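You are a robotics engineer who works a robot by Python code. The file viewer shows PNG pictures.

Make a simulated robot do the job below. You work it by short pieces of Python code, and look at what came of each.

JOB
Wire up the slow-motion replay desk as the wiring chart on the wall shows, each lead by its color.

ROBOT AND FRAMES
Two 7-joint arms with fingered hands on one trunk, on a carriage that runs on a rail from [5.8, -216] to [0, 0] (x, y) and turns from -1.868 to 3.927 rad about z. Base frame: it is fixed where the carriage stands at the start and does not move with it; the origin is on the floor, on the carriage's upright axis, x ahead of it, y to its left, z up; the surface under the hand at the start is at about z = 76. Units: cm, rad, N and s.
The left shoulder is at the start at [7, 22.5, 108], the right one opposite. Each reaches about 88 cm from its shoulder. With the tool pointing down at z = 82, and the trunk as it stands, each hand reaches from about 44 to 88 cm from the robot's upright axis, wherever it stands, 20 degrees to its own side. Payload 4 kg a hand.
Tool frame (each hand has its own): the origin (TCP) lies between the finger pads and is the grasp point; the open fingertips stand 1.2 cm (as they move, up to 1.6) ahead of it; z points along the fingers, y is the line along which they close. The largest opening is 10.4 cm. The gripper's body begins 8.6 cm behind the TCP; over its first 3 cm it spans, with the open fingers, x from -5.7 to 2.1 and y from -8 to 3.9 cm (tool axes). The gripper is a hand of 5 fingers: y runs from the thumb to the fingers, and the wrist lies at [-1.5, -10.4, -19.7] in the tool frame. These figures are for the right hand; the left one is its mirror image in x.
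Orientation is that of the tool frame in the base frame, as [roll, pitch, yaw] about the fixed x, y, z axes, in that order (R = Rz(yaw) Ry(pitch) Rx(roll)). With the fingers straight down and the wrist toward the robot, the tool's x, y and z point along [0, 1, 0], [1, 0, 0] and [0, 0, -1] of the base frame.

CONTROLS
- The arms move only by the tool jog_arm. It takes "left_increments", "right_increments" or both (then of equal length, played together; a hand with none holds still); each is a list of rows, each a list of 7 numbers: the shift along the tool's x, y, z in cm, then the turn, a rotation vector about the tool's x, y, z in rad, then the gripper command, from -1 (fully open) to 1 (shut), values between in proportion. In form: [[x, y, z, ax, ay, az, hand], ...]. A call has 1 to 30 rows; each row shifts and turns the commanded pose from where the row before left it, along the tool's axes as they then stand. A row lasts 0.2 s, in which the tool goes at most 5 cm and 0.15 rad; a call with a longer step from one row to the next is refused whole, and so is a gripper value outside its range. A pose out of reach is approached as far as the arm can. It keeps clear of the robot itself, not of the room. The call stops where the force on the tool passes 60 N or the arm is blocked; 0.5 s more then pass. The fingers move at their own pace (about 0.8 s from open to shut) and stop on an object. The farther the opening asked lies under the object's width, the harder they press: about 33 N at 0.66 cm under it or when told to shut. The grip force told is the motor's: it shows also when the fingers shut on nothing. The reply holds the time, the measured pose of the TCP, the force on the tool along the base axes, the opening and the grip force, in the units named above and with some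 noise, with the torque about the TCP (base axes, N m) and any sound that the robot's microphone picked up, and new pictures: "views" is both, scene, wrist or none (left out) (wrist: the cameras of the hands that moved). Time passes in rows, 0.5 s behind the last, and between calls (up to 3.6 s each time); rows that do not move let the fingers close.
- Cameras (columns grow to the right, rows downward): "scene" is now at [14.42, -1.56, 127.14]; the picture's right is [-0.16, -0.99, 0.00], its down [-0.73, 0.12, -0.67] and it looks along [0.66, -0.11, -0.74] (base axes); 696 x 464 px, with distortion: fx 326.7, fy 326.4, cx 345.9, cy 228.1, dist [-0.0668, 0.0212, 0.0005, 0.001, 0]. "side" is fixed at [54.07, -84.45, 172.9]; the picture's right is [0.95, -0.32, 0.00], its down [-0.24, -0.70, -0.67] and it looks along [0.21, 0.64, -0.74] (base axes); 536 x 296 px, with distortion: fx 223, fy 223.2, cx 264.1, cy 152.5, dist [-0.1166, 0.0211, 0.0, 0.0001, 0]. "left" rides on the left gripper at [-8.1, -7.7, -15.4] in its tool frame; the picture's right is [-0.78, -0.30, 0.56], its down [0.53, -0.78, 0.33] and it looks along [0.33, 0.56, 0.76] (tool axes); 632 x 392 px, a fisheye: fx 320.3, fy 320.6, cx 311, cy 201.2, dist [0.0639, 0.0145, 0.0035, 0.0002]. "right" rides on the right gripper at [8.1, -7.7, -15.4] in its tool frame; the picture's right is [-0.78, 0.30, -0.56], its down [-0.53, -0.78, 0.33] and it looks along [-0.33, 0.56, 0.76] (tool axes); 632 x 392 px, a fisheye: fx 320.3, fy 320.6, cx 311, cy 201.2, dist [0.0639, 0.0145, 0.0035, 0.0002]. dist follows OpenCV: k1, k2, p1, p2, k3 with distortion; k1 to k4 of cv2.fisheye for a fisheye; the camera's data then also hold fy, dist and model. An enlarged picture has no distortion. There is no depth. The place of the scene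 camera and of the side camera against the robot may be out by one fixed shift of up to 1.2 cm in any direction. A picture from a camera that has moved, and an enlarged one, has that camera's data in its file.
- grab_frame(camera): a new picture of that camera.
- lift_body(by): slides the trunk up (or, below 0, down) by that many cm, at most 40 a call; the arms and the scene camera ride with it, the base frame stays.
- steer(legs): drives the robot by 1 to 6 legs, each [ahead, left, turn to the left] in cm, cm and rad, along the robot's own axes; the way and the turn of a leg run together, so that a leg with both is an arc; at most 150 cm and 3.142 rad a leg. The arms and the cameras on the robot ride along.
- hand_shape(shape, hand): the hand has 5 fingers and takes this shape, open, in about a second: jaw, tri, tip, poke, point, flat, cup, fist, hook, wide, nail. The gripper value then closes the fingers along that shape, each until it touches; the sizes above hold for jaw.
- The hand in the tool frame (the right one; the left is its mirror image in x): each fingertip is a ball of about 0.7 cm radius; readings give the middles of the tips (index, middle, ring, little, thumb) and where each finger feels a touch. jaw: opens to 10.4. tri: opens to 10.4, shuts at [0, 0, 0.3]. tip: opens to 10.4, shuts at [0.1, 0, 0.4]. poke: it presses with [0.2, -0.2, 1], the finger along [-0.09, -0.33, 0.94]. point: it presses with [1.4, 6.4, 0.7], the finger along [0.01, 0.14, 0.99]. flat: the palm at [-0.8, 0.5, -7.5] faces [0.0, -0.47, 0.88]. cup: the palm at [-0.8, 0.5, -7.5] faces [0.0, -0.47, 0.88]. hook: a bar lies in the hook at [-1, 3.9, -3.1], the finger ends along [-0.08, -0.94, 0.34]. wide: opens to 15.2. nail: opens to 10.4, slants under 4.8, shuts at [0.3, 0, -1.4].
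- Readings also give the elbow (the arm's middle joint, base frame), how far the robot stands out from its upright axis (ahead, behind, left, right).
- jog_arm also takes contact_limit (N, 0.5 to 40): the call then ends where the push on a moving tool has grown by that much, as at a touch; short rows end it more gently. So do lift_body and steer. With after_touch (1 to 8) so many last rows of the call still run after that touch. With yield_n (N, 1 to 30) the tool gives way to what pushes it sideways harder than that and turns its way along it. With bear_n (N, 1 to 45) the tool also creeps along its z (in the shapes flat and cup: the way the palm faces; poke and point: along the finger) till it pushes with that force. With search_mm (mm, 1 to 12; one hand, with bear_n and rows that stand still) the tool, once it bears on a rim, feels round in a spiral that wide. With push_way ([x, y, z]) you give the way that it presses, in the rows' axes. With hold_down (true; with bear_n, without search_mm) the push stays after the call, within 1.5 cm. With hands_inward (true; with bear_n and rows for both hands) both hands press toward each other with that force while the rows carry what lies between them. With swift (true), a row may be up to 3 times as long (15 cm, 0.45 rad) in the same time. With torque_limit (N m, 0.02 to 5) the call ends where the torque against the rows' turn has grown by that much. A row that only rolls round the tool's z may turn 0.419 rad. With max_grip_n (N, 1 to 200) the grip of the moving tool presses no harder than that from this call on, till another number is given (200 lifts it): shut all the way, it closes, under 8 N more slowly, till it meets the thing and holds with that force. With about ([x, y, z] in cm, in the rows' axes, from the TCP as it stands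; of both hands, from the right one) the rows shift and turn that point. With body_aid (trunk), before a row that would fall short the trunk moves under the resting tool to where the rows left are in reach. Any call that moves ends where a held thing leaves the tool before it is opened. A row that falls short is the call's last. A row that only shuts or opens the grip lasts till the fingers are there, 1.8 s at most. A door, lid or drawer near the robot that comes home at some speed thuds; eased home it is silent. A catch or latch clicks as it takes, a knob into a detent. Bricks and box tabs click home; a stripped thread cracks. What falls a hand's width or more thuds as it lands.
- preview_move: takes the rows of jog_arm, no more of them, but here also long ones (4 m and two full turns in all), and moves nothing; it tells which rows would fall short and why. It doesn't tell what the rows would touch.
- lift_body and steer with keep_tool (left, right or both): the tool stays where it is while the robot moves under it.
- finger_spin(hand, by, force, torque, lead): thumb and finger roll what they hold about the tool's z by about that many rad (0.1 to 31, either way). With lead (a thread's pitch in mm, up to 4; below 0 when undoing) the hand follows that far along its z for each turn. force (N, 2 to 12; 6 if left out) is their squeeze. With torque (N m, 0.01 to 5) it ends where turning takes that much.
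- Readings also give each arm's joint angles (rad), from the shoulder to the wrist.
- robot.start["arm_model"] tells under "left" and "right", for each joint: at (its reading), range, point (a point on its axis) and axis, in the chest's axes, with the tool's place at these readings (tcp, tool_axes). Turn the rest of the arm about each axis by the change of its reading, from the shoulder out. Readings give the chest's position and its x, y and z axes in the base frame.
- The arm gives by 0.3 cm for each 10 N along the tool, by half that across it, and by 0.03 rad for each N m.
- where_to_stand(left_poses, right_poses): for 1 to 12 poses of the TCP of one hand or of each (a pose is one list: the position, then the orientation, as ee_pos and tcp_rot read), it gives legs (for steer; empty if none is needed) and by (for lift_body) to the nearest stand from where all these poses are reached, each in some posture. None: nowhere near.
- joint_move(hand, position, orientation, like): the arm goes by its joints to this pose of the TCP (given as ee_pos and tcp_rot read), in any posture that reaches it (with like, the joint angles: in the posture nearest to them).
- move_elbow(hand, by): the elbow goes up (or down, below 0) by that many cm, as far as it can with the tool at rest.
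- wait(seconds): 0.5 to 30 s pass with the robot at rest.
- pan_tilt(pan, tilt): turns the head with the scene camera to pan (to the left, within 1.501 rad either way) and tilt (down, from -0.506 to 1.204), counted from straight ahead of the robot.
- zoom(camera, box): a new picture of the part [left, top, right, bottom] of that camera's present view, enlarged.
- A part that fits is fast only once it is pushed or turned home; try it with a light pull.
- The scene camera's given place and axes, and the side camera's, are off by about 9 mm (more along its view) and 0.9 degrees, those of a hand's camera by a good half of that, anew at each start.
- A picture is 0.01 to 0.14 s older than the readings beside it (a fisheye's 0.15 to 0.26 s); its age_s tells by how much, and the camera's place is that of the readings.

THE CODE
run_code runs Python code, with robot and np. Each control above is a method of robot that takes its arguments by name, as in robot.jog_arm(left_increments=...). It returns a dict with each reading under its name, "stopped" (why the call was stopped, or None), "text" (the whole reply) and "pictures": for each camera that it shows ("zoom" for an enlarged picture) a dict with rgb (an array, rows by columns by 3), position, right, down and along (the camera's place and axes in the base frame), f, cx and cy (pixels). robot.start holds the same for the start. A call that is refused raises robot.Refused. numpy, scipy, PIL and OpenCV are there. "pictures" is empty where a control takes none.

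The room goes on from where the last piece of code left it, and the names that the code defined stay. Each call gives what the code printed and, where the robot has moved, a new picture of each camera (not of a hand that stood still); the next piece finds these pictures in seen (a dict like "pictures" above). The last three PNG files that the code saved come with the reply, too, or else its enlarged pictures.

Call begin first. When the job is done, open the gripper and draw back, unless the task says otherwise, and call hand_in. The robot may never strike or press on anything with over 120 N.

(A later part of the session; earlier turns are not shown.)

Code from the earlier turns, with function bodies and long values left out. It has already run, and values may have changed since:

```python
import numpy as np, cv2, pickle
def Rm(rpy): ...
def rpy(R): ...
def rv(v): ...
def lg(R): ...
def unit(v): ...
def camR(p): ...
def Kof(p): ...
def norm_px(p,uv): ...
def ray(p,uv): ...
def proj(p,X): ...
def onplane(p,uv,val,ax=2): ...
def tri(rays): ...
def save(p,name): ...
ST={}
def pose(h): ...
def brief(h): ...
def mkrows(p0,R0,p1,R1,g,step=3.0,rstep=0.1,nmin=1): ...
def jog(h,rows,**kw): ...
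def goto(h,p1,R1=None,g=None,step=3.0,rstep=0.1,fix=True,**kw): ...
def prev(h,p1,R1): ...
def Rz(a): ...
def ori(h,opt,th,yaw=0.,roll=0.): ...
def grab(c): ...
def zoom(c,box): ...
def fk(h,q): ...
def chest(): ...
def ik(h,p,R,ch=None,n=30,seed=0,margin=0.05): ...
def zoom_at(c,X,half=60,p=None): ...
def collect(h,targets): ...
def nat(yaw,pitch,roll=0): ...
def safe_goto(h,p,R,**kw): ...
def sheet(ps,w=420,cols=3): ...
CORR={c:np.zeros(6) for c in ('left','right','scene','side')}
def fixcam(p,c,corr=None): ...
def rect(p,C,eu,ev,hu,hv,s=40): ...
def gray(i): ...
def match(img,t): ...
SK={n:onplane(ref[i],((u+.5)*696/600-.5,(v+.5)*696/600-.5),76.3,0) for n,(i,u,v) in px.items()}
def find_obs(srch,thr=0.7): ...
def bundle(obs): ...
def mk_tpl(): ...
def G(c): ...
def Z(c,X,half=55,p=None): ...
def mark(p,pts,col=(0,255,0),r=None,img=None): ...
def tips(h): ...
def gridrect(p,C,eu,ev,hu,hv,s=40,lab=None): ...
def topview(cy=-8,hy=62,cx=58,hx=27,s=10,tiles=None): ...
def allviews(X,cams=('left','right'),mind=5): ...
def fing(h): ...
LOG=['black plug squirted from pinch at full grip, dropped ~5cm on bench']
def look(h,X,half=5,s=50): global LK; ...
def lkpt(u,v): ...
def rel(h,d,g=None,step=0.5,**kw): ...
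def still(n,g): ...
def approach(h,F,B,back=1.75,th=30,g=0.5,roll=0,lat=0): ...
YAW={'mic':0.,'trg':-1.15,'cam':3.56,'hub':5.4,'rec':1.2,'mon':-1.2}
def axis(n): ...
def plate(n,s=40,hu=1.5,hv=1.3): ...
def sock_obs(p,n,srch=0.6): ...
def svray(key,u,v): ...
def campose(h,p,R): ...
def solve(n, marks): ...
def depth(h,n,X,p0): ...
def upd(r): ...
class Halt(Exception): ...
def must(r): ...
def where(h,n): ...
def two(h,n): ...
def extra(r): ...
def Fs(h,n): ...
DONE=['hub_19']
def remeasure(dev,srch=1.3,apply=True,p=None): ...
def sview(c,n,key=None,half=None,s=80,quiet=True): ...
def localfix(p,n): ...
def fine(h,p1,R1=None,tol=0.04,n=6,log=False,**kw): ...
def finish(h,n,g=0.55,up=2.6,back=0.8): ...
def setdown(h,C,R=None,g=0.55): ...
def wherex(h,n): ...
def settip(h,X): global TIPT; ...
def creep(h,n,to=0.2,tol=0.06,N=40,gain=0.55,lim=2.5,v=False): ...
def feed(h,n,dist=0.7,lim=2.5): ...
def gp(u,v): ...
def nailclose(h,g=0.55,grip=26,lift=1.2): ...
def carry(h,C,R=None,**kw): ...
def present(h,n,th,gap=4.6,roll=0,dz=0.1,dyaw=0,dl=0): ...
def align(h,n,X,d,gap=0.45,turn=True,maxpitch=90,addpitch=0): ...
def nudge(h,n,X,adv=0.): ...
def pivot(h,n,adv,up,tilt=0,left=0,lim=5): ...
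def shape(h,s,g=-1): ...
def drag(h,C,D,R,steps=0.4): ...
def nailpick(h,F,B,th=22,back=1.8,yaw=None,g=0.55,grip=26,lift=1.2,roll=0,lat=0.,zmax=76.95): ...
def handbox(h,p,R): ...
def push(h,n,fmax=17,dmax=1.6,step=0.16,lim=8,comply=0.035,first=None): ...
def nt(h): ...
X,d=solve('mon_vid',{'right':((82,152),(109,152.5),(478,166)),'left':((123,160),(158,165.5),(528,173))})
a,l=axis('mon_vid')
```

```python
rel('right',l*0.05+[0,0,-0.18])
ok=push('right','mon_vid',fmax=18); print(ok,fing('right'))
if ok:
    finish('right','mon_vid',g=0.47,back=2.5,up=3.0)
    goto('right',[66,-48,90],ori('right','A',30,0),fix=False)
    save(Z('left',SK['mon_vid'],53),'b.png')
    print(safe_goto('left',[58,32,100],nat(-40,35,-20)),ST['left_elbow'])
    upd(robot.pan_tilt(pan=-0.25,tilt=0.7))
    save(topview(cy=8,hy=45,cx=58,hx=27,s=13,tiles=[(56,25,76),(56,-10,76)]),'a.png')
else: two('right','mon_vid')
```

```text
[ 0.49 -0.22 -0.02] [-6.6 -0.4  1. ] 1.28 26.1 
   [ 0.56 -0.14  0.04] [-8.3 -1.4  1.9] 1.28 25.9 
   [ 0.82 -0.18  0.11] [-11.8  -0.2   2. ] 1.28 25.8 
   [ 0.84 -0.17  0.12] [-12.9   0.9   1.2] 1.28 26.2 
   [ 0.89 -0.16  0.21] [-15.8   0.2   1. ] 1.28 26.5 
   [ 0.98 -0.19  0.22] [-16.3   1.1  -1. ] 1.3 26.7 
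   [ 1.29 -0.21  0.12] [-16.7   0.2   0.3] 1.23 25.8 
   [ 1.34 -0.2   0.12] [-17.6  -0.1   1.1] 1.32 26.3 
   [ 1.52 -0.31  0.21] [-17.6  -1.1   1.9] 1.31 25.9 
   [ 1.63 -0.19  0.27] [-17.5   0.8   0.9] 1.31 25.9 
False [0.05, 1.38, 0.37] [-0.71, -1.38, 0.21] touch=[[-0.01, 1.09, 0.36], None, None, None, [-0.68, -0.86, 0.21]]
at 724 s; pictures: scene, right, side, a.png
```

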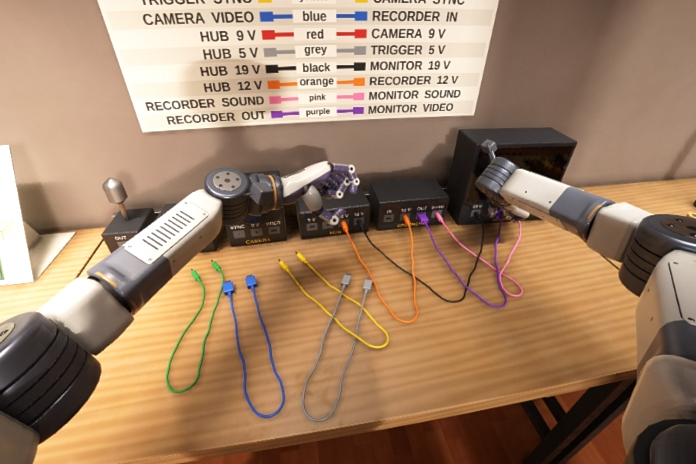

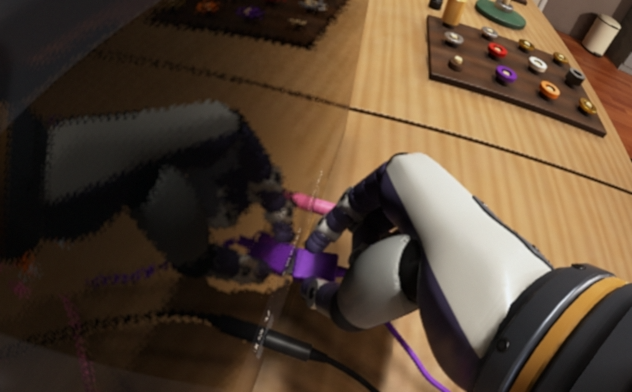

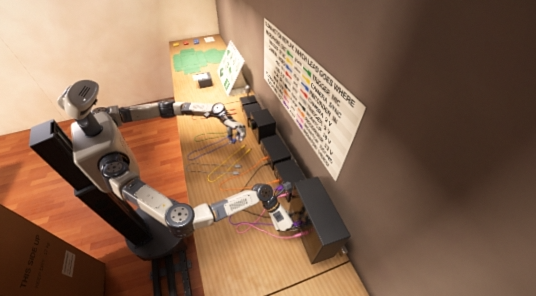

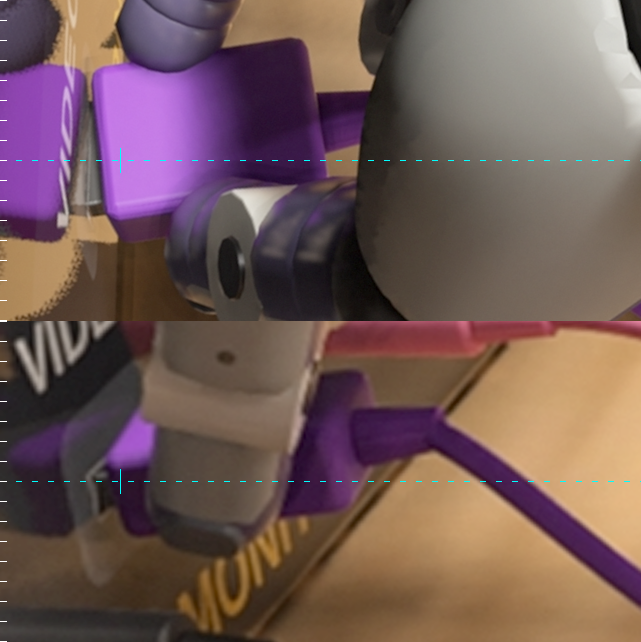

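```python
def unload(h,n,thr=-1.0):
    a,l=axis(n)
    for i in range(12):
        F=Fs(h,n)
        if F[0]>thr: break
        p,R=pose(h); jog(h,mkrows(p,R,p-a*(0.2 if F[0]<-5 else 0.08),R,1.0,0.07)+still(3,1.0))
    print('unloaded',where(h,n),Fs(h,n),fing(h))
unload('right','mon_vid')
im=sview('right','mon_vid')
jog('right',still(4,0.5)); print(brief('right'),fing('right'))
save(np.vstack([im,sview('right','mon_vid'),sview('left','mon_vid')]),'a.png')
```

```text
unloaded [ 1.33 -0.16  0.25] [ 0.3 -2.1  1.7] [0.09, 1.48, 0.42] [-0.63, -1.46, 0.18] touch=[[0.05, 1.01, 0.38], None, None, None, [-0.54, -0.96, 0.25]]
right p=[ 78.88 -49.23  80.8 ] rpy=[-3.137 -0.566 -0.018] F=[0.7, 0.4, -0.8] w=2.39 g=0.1 stop=None [0.02, 2.02, 0.43] [-0.05, -2.09, 0.31] touch=[]
at 732 s; pictures: scene, right, side, a.png
```

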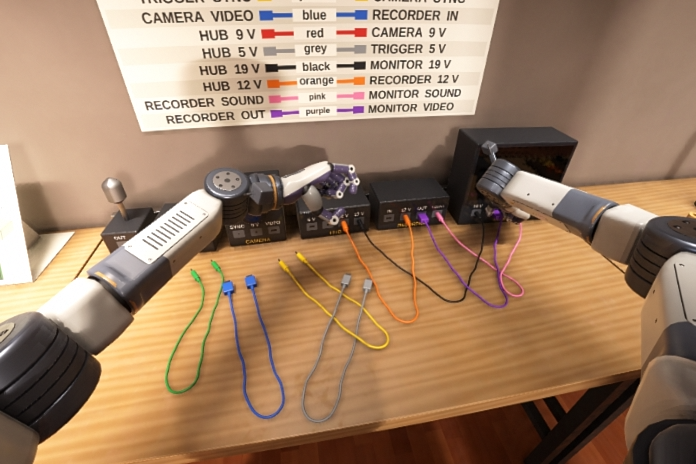

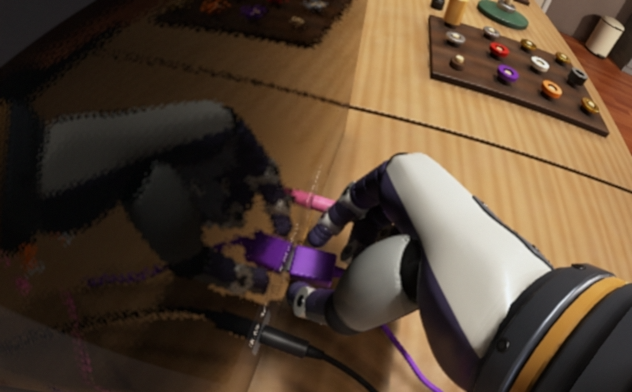

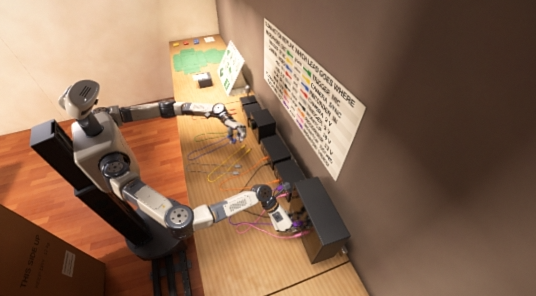

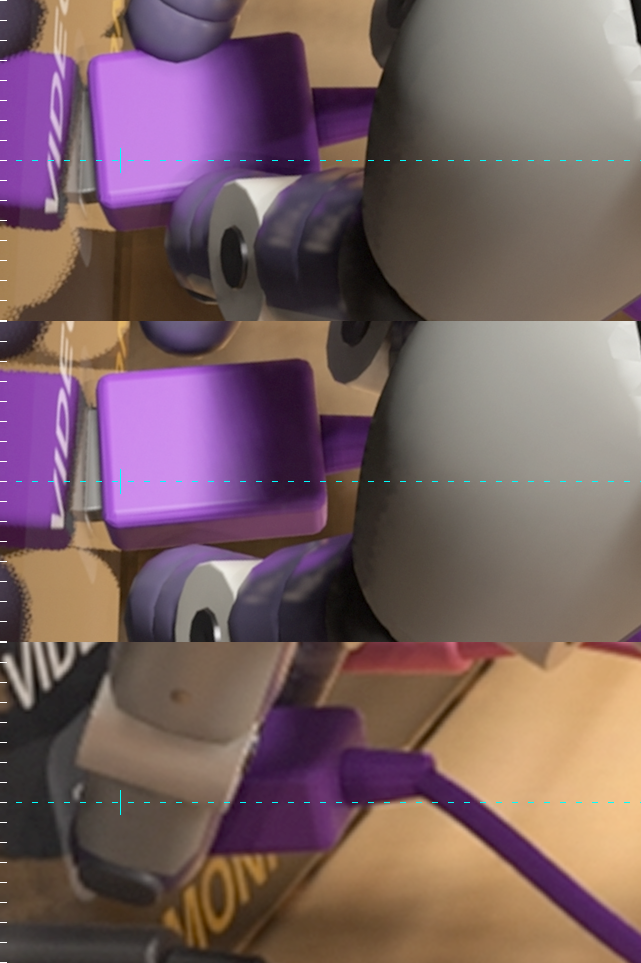

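```python
def push(h,n,fmax=17,dmax=1.6,step=0.16,lim=8,comply=0.035,bias=0.):
    # bias: side force (as share of the push) that keeps the plug from skewing toward the index side
    a,l=axis(n); F=Fs(h,n); s=1 if h=='right' else -1
    for i in range(18):
        p,R=pose(h); c=np.zeros(3); fl=F[1]-s*bias*min(F[0],0)
        if abs(fl)>1.2: c+=l*np.clip(fl*comply,-.1,.1)
        if abs(F[2])>1.5: c[2]+=np.clip(F[2]*comply,-.1,.1)
        r=jog(h,mkrows(p,R,p+a*step+c,R,1.0,0.06)+still(3,1.0),contact_limit=lim)
        w=where(h,n); F=Fs(h,n); print('  ',w,F,ST[h+'_gripper_width'],ST[h+'_grip_force'],ST[h+'_fingertips'][4][0],extra(r)[:90])
        if 'snap' in str(r.get('heard','')) or 'click' in str(r.get('heard','')): return True
        if (r['stopped'] and 'left the tool' in r['stopped']) or F[0]<-fmax or w[0]>dmax: return False
    return False
rel('right',-a*0.65+l*0.1+[0,0,-0.3],step=0.15,contact_limit=4)
jog('right',still(5,1.0),max_grip_n=33); print(brief('right'),fing('right'),where('right','mon_vid'))
w0=where('right','mon_vid')[0]
ok=push('right','mon_vid',fmax=19,dmax=w0+0.7,bias=0.25); print(ok,fing('right'))
two('right','mon_vid');
```

```text
right p=[ 78.28 -49.18  80.48] rpy=[-3.133 -0.565 -0.019] F=[1.2, 0.0, -0.5] w=1.36 g=33.4 stop=None [0.02, 1.58, 0.43] [-0.04, -1.27, 0.18] touch=[[0.07, 1.23, 0.36], None, None, None, [-0.01, -0.88, 0.24]] [ 0.78 -0.07 -0.18]
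   [ 0.84 -0.03 -0.24] [-1.6 -0.3 -0.3] 1.36 33.1 -0.15 
   [ 0.89 -0.02 -0.2 ] [-5.2 -1.1 -0.5] 1.39 32.8 -0.15 
   [ 0.99  0.04 -0.06] [-7.5 -0.7 -0.3] 1.4 33.4 -0.15 
   [ 1.06 -0.06  0.  ] [-9.9 -1.6 -0.7] 1.41 33.5 -0.15 heard: snap
True [0.03, 1.66, 0.4] [-0.15, -1.29, 0.18] touch=[[0.06, 1.26, 0.37], None, None, None, [-0.08, -0.78, 0.21]]
at 742 s; pictures: scene, right, side, a.png
```

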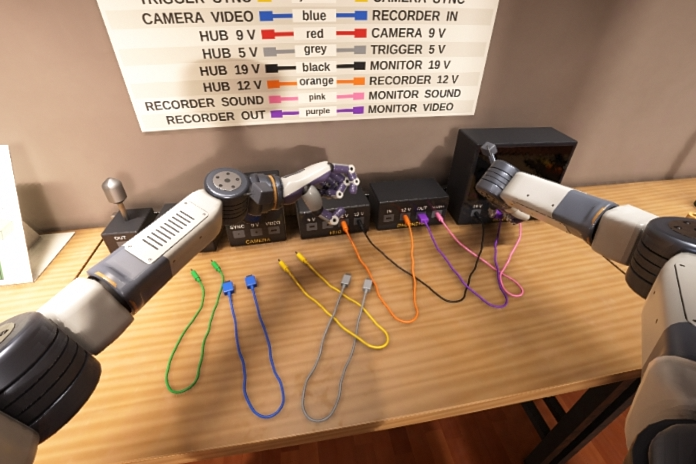

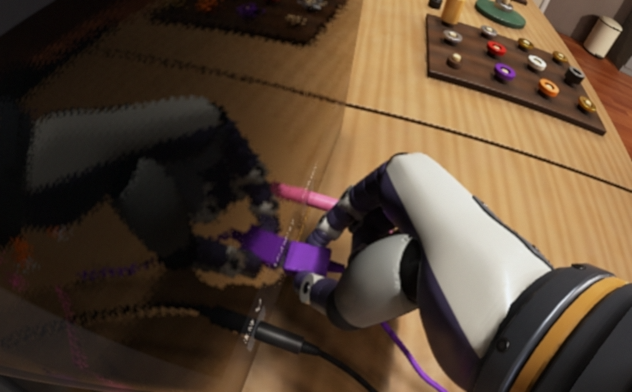

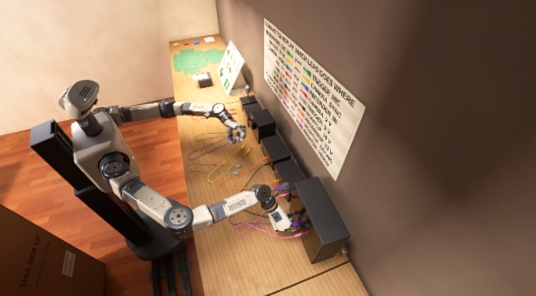

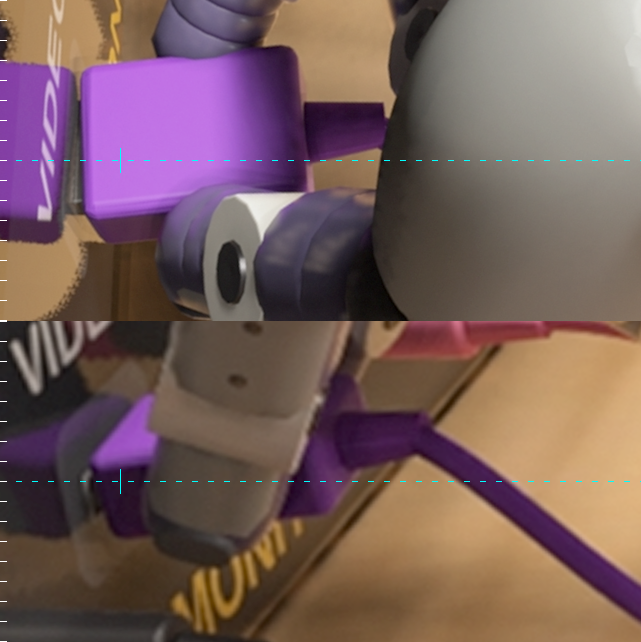

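```python
for i in range(2):
    p,R=pose('right'); jog('right',mkrows(p,R,p+l*0.09+[0,0,-0.12]+a*0.04,R,1.0,0.05)+still(3,1.0)); print(Fs('right','mon_vid'),where('right','mon_vid'))
im=sview('right','mon_vid'); im2=sview('left','mon_vid')
finish('right','mon_vid',g=0.47,back=2.5,up=3.0)
goto('right',[66,-48,90],ori('right','A',30,0),fix=False)
save(np.hstack([np.vstack([im,im2])[:632],Z('left',SK['mon_vid'],53)['rgb']]),'b.png')
print(safe_goto('left',[58,36,102],nat(-40,35,-20)),ST['left_elbow'])
upd(robot.pan_tilt(pan=-0.25,tilt=0.7))
save(topview(cy=8,hy=45,cx=58,hx=27,s=13,tiles=[(56,25,76),(56,-10,76)]),'a.png')
```

```text
[-11.5   0.7   0.2] [ 1.08 -0.05 -0.05]
[-10.2  -0.4   0.1] [ 0.95  0.13 -0.23]
pull test [ 0.91  0.12 -0.19] [ 2.7 -2.8 -0.8] 
right p=[ 78.43 -48.94  80.45] rpy=[-3.136 -0.565 -0.018] F=[-0.6, 0.7, -1.1] w=2.81 g=0.1 stop=None
True [14.8, 54.13, 104.08]
at 762 s; pictures: scene, right, left, side, b.png, a.png
```

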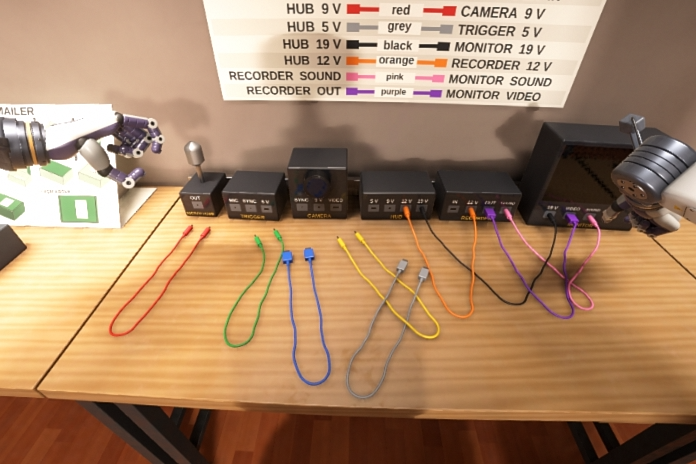

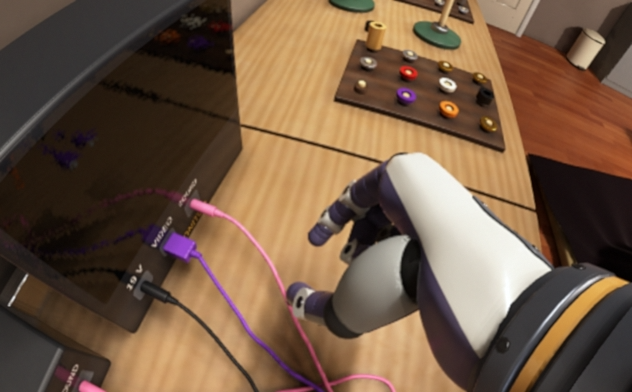

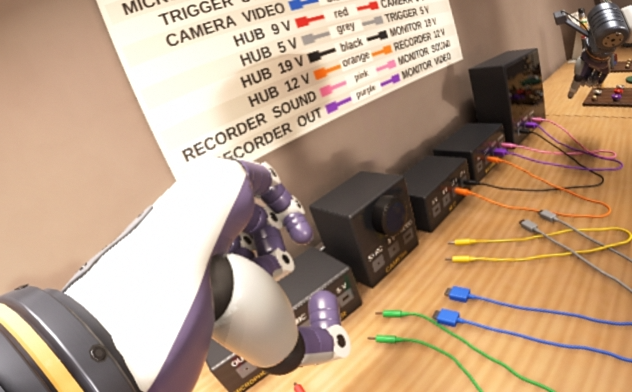

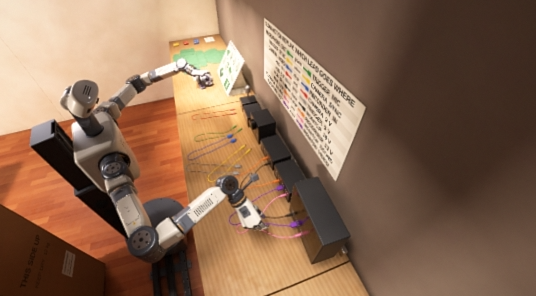

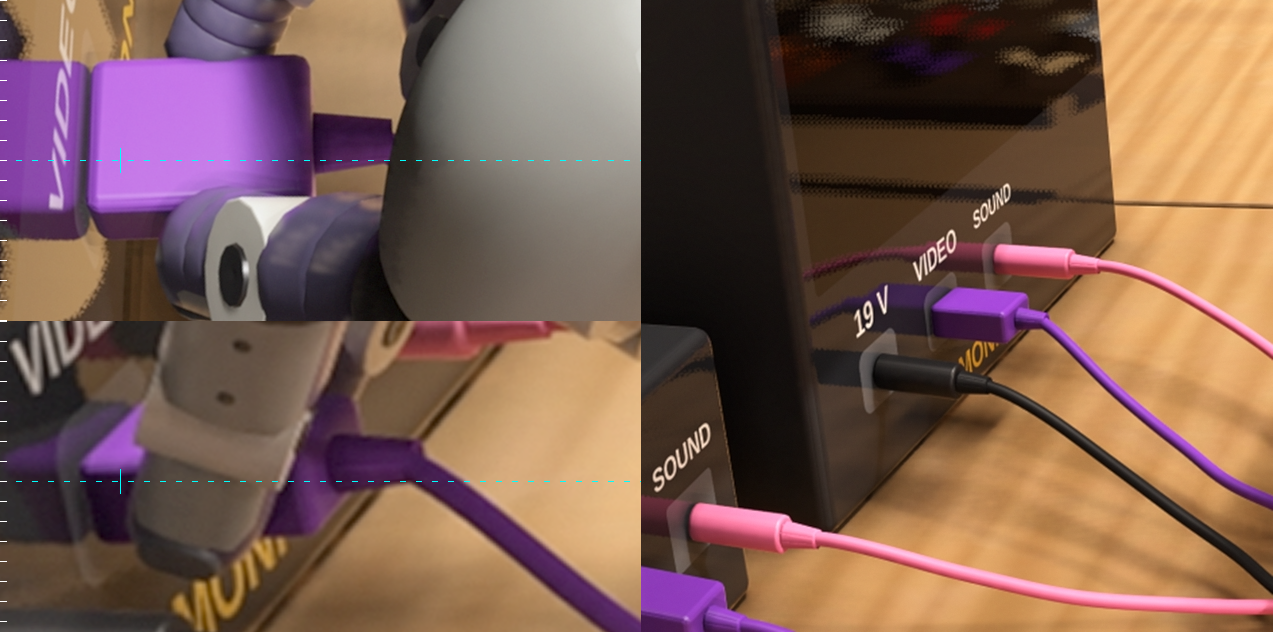

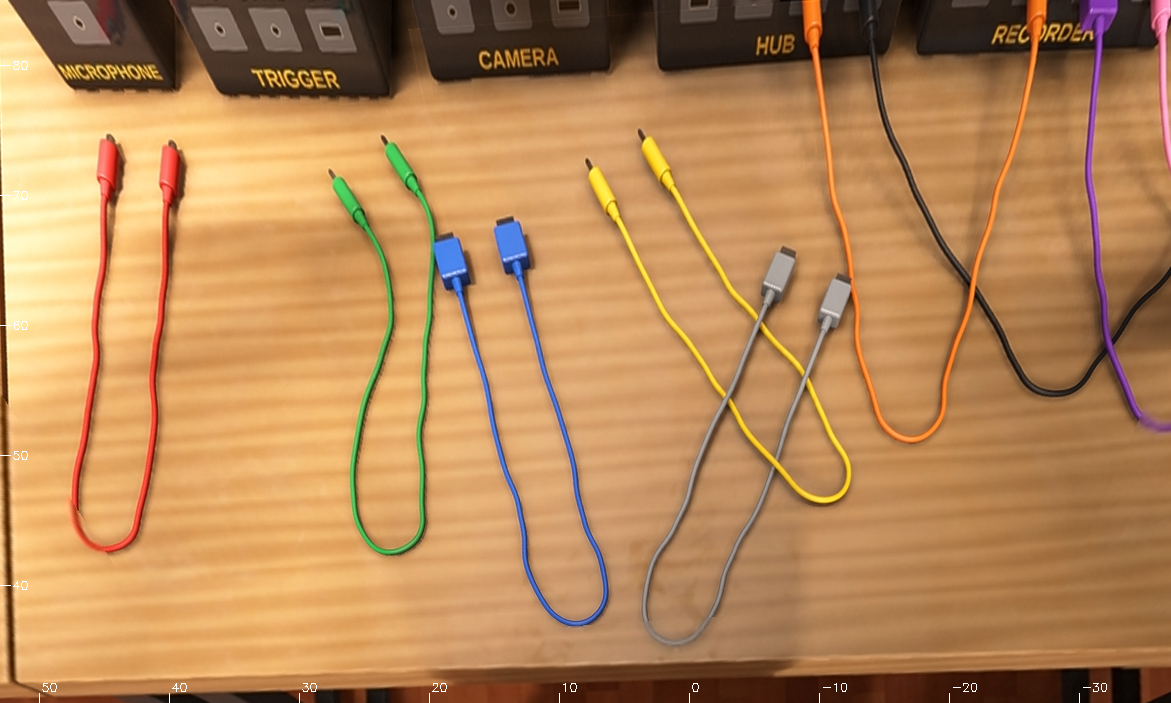

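```python
pickle.dump((CORR,SK,YAW,DONE,LOG),open('state.pkl','wb'))
print(safe_goto('left',[52,52,108],nat(-20,30,-10)),ST['left_elbow'])
Rb=ori('right','A',30,14)
goto('right',[62,-20,90],ori('right','A',30,10),fix=False)
print(prev('right',[65,13.7,77.3],Rb)['text'].split('\n')[0])
print(safe_goto('right',[62,13,83.5],Rb,fix=False),brief('right'),ST['right_elbow'],ST['right_joint angles'])
save(look('right',[65.5,15,77.2],7,40),'a.png')
```

```text
True [6.33, 56.94, 107.98]
every row is in reach
True right p=[61.97 12.8  83.63] rpy=[ 3.136 -0.519  0.248] F=[-0.3, -0.1, 0.0] w=2.85 g=0.0 stop=None [45.49, -9.91, 110.0] [1.751, 0.075, -1.96, 1.386, -1.909, 1.798, -0.068]
at 770 s; pictures: scene, right, left, side, a.png
```

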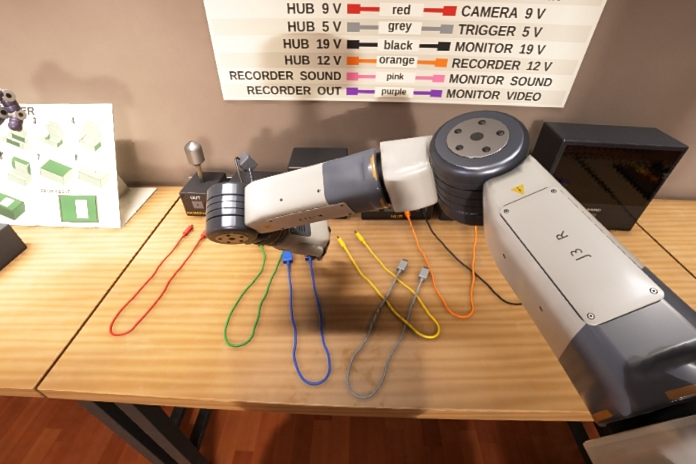

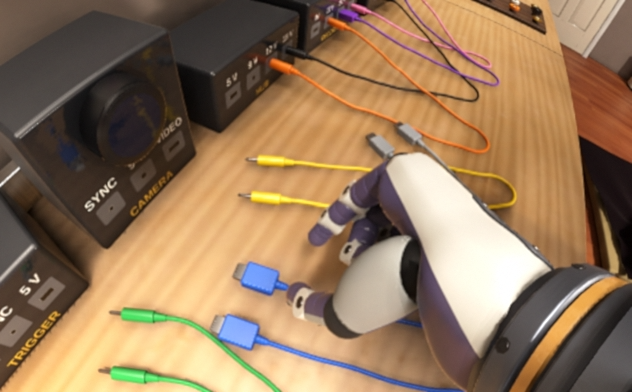

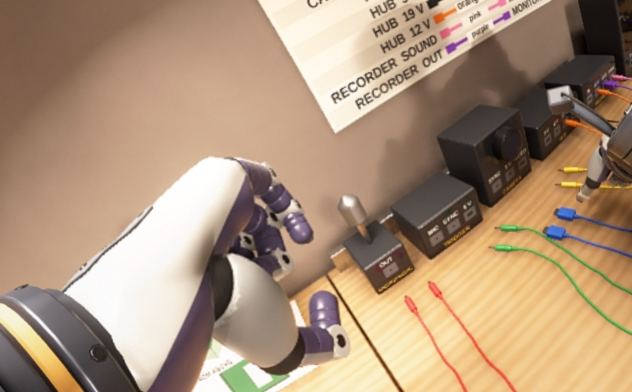

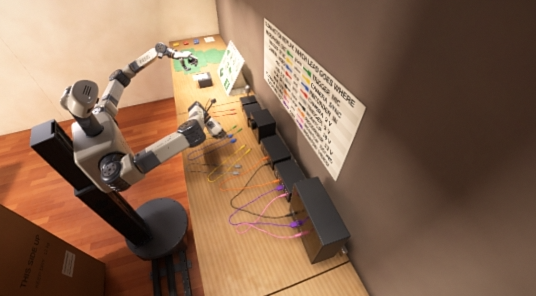

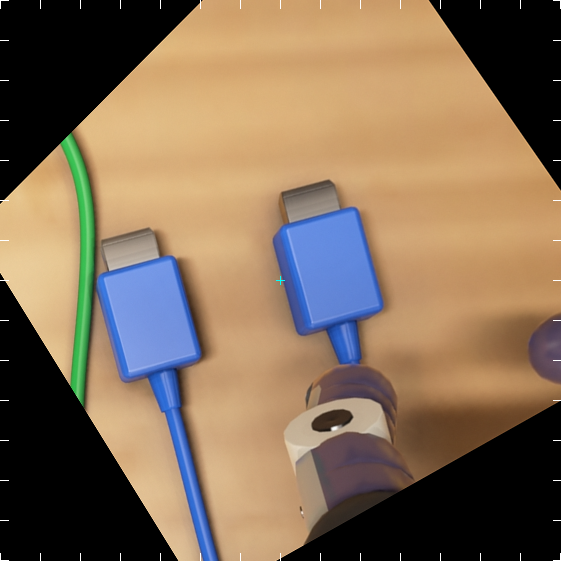

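```python
C=nailpick('right',lkpt(320,217),lkpt(345,321),th=30,back=1.85,g=0.44,grip=26,zmax=77.1)
carry('right',[62,10,84]); carry('right',[54,-6,84],ori('right','A',30,5)); carry('right',[54,-21,84],ori('right','A',30,0)); carry('right',[69,-21,83.5])
present('right','rec_in',29,gap=4.4,dz=0.3)
print(safe_goto('left',[62,30,100],nat(-50,38,-22)),ST['left_elbow'])
print(safe_goto('left',[66,12,93],nat(-66,45,-28)),ST['left_elbow'])
two('right','rec_in');
```

```text
yaw 13.5 down [76.943 77.011] [[0.11, 1.09, 0.21], None, None, None, [0.01, -1.29, 0.34]]
2.18 [0.06, 1.62, 0.29] [0.12, -1.53, 0.23] touch=[[-0.11, 1.28, 0.45], None, None, None, [0.04, -1.08, 0.36]]
right p=[65.22 13.46 78.06] rpy=[-3.139 -0.531  0.234] F=[0.1, -0.1, -0.5] w=1.81 g=11.7 stop=None [0.08, 1.6, 0.41] [0.13, -1.45, 0.37] touch=[[0.17, 1.21, 0.39], None, None, None, [0.11, -0.96, 0.31]]
right p=[ 76.61 -20.48  80.69] rpy=[-3.14  -0.511  0.019] F=[-0.1, 0.4, 0.2] w=1.79 g=12.2 stop=None [-0.03, 1.67, 0.42] [0.21, -1.57, 0.3] touch=[[-0.04, 1.17, 0.43], None, None, None, [0.15, -0.89, 0.29]]
True [21.1, 50.05, 101.72]
True [29.82, 37.7, 96.04]
at 798 s; pictures: scene, right, left, side, a.png
```

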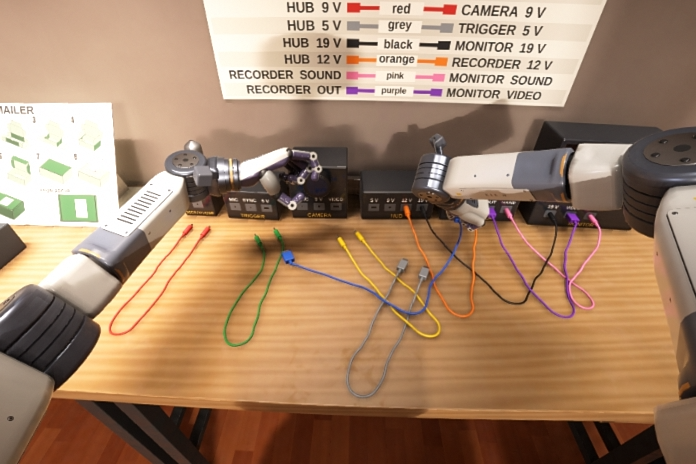

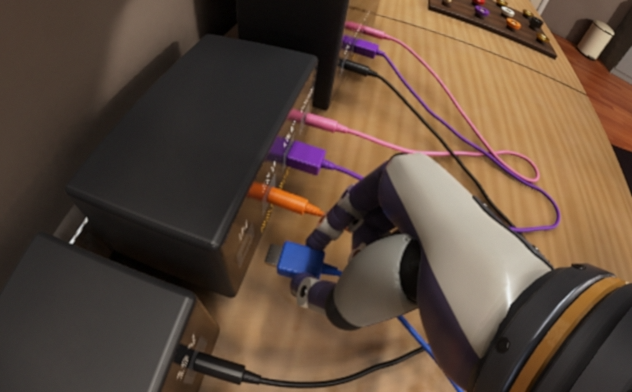

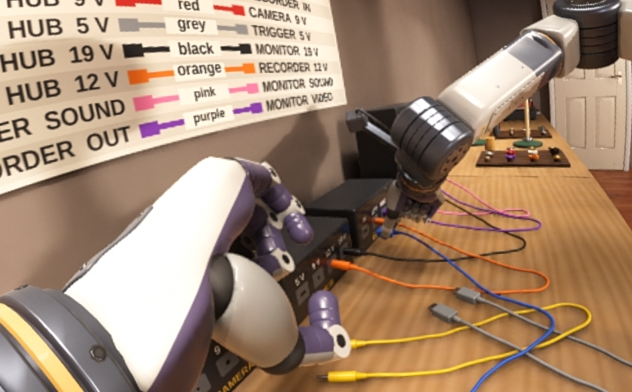

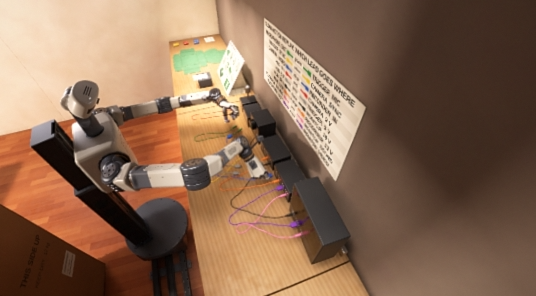

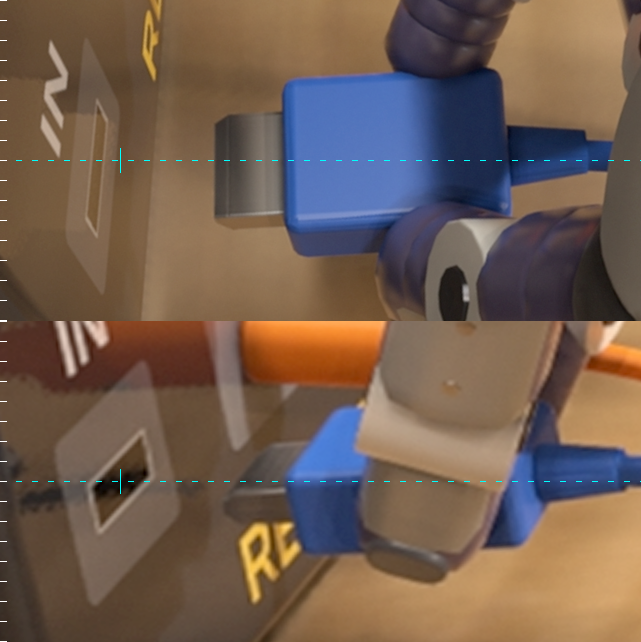

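```python
X,d=solve('rec_in',{'right':((97,168),(217,172),(586,153)),'left':((121,160),(250,161.5),(626,150))})
align('right','rec_in',X,d,0.35)
two('right','rec_in');
```

```text
tip along -1.54 left 0.05 up 0.00 | yaw 2.9 pitch -0.6 res [0.06 0.06]
[-0.4   0.02 -0.11] right p=[ 77.74 -20.37  80.55] rpy=[-3.14  -0.516 -0.026] F=[0.1, -0.1, 0.6] w=1.65 g=12.2 stop=None
at 799 s; pictures: scene, right, side, a.png
```

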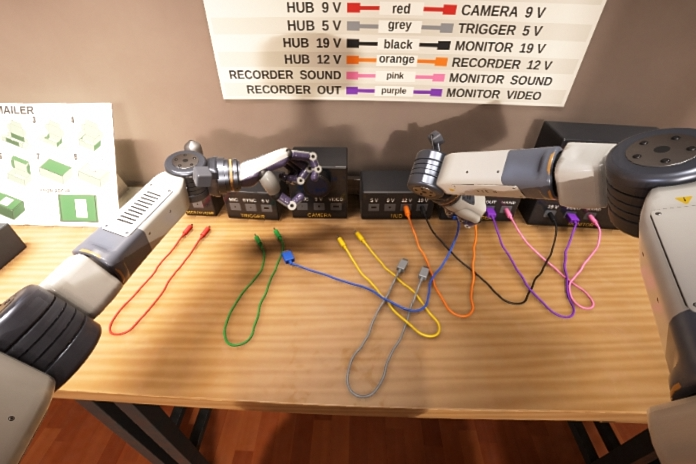

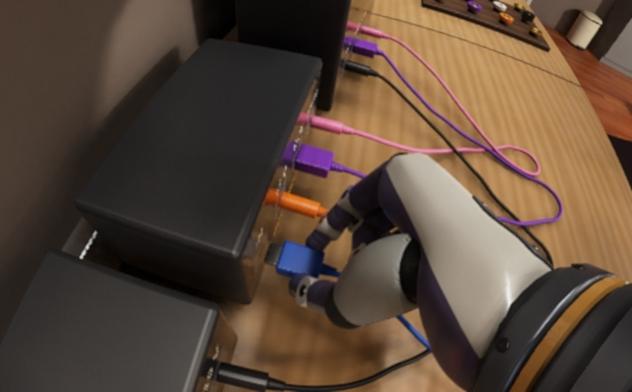

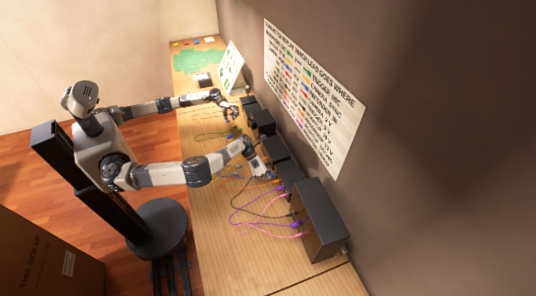

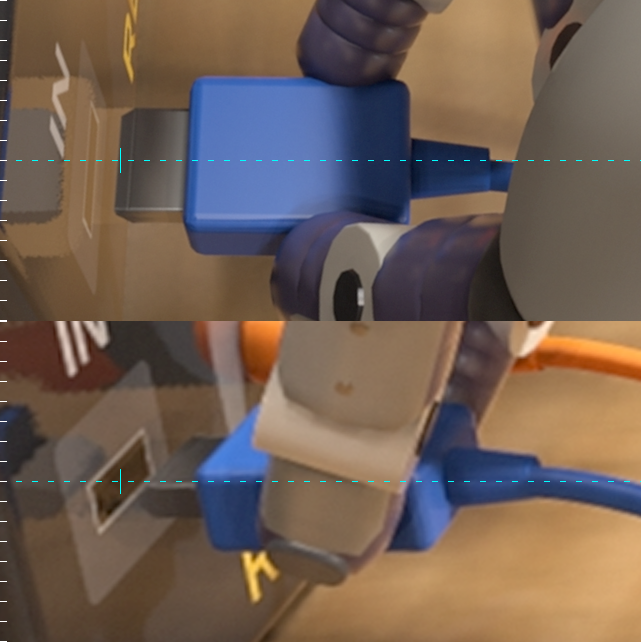

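```python
X,d=solve('rec_in',{'right':((91,170),(120,166),(490,170)),'left':((120,161),(168,157.5),(537,156))})
settip('right',X); rel('right',[0,0,-0.02])
feed('right','rec_in',0.8,lim=3)
ok=push('right','rec_in',fmax=5.0,dmax=0.5)
two('right','rec_in');
```

```text
tip along -0.43 left -0.04 up 0.03 | yaw -1.1 pitch -0.8 res [0.1 0.1]
feed [-0.09 -0.11  0.3 ] [-3.   0.7  1. ] 1.72 15.8 stopped in row 11 (right hand): the force on the tool changed by as much as was asked; the
   [0.11 0.   0.13] [-3.4  1.3  0.6] 1.58 26.0 0.12 
   [0.21 0.06 0.15] [-5.6  0.   0.3] 1.58 26.6 -0.07
at 805 s; pictures: scene, right, side, a.png
```

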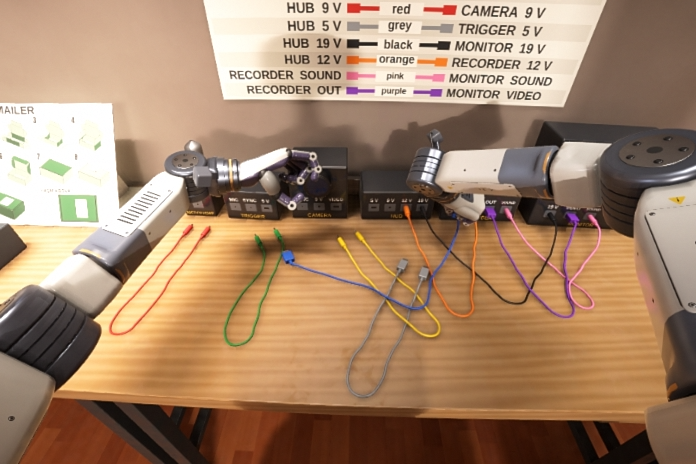

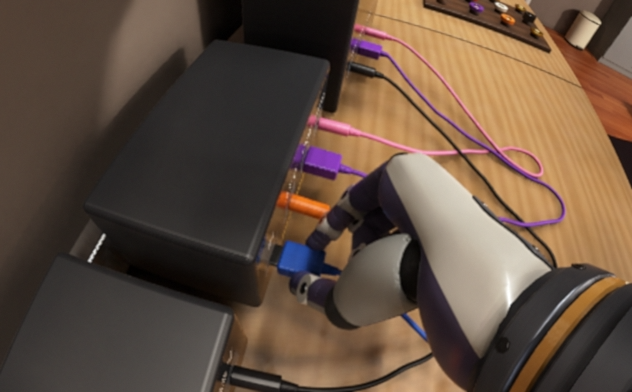

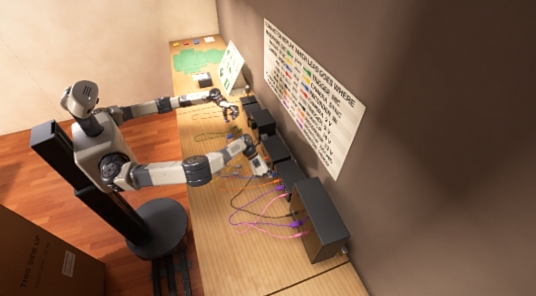

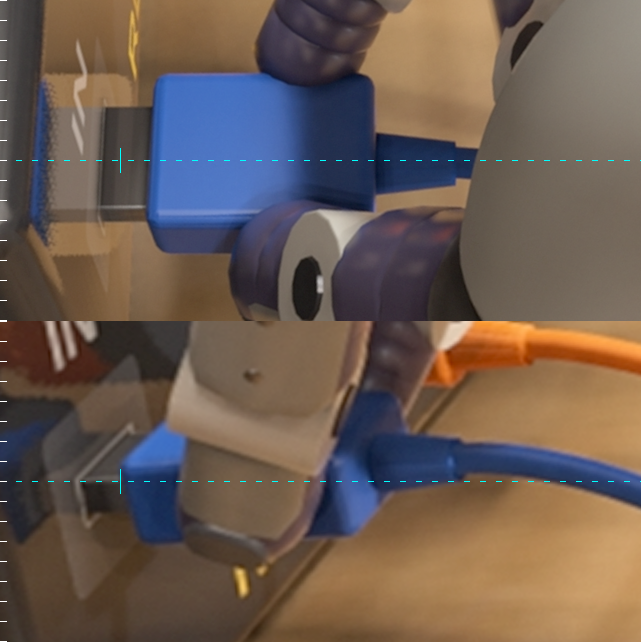

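```python
rel('right',[0,0,-0.12],max_grip_n=32)
ok=push('right','rec_in',fmax=17,dmax=1.25,bias=0.2); print(ok,fing('right'))
two('right','rec_in');
```

```text
[ 0.23 -0.07  0.16] [-7.  -0.2  1.7] 1.49 31.9 0.01 
   [0.31 0.05 0.29] [-9.4  0.2  1.2] 1.49 31.8 0.01 
   [0.45 0.07 0.3 ] [-11.6   0.7   1.3] 1.5 31.9 0.02 
   [0.53 0.14 0.15] [-12.1  -1.9   0.8] 1.5 32.3 0.07 
   [0.7  0.23 0.18] [-11.2  -1.4   0.8] 1.5 32.2 0.07 
   [0.89 0.22 0.21] [-12.3  -1.    1.5] 1.5 32.5 0.07 heard: snap
True [-0.02, 1.6, 0.42] [0.07, -1.25, 0.26] touch=[[0.01, 1.16, 0.36], None, None, None, [0.12, -0.9, 0.22]]
at 814 s; pictures: scene, right, side, a.png
```

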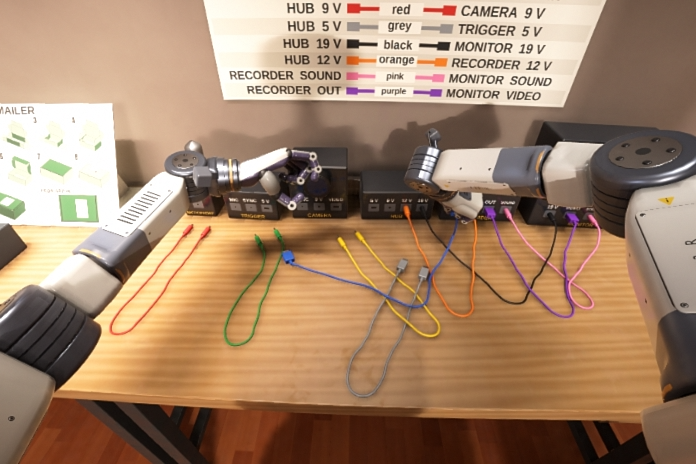

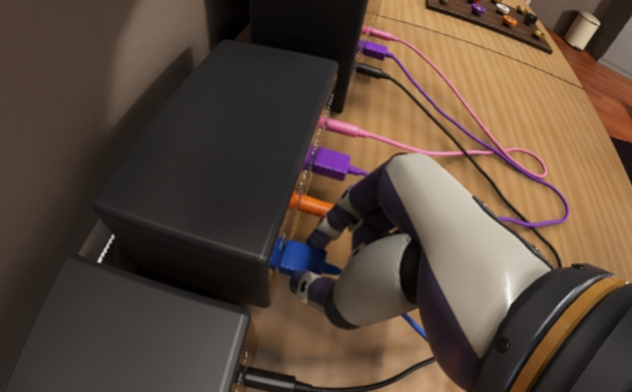

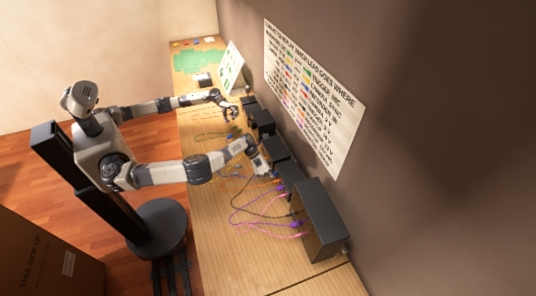

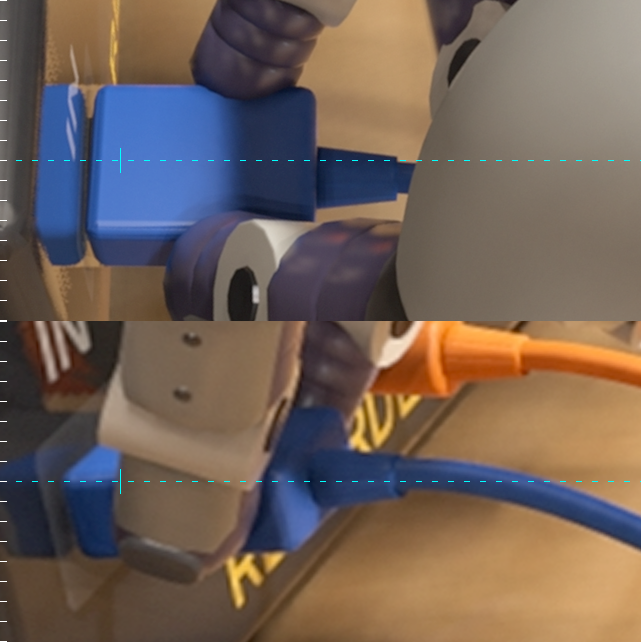

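```python
finish('right','rec_in',g=0.47,back=1.5,up=3.0)
goto('right',[66,-20,89],ori('right','A',30,5),fix=False)
print(safe_goto('left',[60,32,101],nat(-50,38,-22)),safe_goto('left',[52,54,108],nat(-20,30,-10)),ST['left_elbow'])
Rb=ori('right','A',30,25)
print(safe_goto('right',[62,16,83.5],Rb,fix=False),brief('right'),ST['right_elbow'],ST['right_joint angles'])
save(look('right',[65,18,77.2],7,40),'a.png')
```

```text
pull test [0.72 0.17 0.07] [ 2.5 -3.8  0.4] 
right p=[ 78.89 -19.88  80.62] rpy=[-3.139 -0.515 -0.026] F=[0.4, -0.6, -0.2] w=3.04 g=0.1 stop=None
True True [7.19, 56.54, 105.53]
True right p=[61.99 16.03 83.53] rpy=[ 3.139 -0.52   0.434] F=[-0.5, -0.5, -0.1] w=3.04 g=0.0 stop=None [45.38, -9.55, 110.62] [1.766, 0.056, -1.986, 1.405, -1.965, 1.681, -0.176]
at 836 s; pictures: scene, right, left, side, a.png
```

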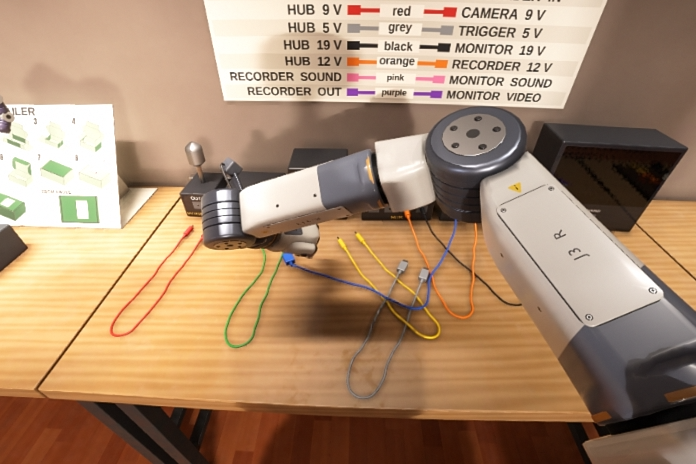

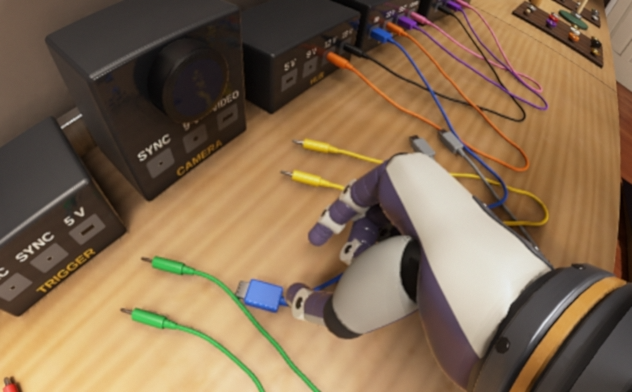

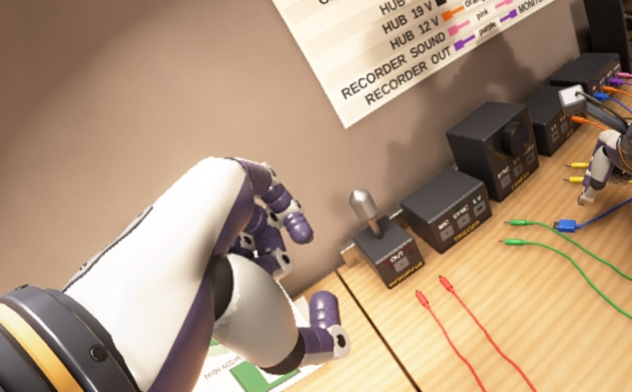

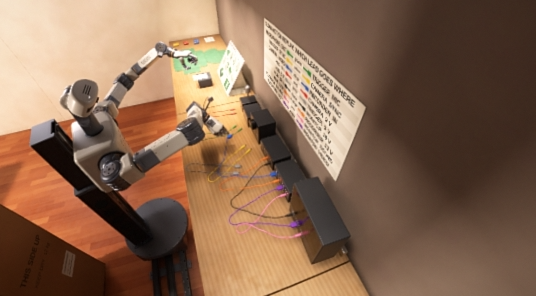

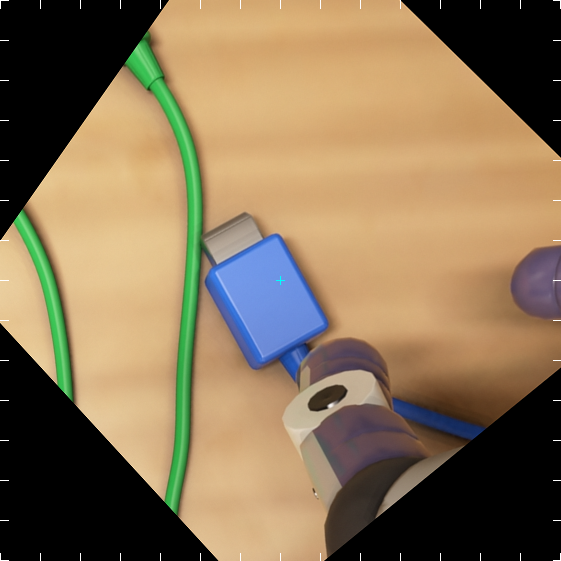

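```python
C=nailpick('right',lkpt(243,252),lkpt(293,346),th=30,back=1.8,g=0.44,grip=20,lat=-0.25,zmax=77.15)
carry('right',[61,12,84]); carry('right',[52,-5,85],ori('right','A',30,10)); carry('right',[50,-30,85],ori('right','A',28,0))
print(brief('right'),ST['right_joint angles'])
carry('right',[46,-50,82],ori('right','A',28,-15)); print(brief('right'),ST['right_joint angles'],ST['right_elbow'])
setdown('right',[46,-52],g=0.4)
goto('right',[56,-45,98],ori('right','A',25,30),fix=False); print(brief('right'),ST['right_elbow'])
save(topview(cy=-5,hy=55,cx=58,hx=27,s=11,tiles=[(56,25,76),(56,-15,76)]),'a.png')
```

```text
yaw 28.0 down [76.938 76.996] None
1.78 [0.15, 1.33, 0.41] [0.16, -1.73, 0.29] touch=[[-0.1, 1.14, 0.61], None, None, None, [-0.01, -1.31, 0.36]]
right p=[64.2  17.57 78.31] rpy=[-3.137 -0.532  0.489] F=[-0.3, -0.8, 0.1] w=1.74 g=8.8 stop=None [0.09, 1.38, 0.43] [0.16, -1.63, 0.36] touch=[[0.1, 1.03, 0.4], None, None, None, [0.07, -1.09, 0.33]]
right p=[ 49.78 -30.14  84.93] rpy=[-3.13  -0.488 -0.004] F=[-0.1, -1.0, 0.8] w=1.65 g=8.5 stop=None [2.189, 1.44, -2.354, 2.456, -2.243, 1.927, -0.164]
right p=[ 45.77 -49.92  82.19] rpy=[ 3.132 -0.488 -0.26 ] F=[0.1, 0.1, -0.3] w=1.65 g=8.8 stop=None [1.737, 2.014, -1.894, 2.286, -2.496, 1.728, -0.574] [10.62, -53.31, 101.69]
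right p=[ 56.11 -45.02  98.1 ] rpy=[-3.138 -0.437  0.523] F=[-0.2, 0.3, 0.3] w=3.51 g=0.0 stop=None [16.17, -53.55, 102.58]
at 869 s; pictures: scene, right, side, a.png
```

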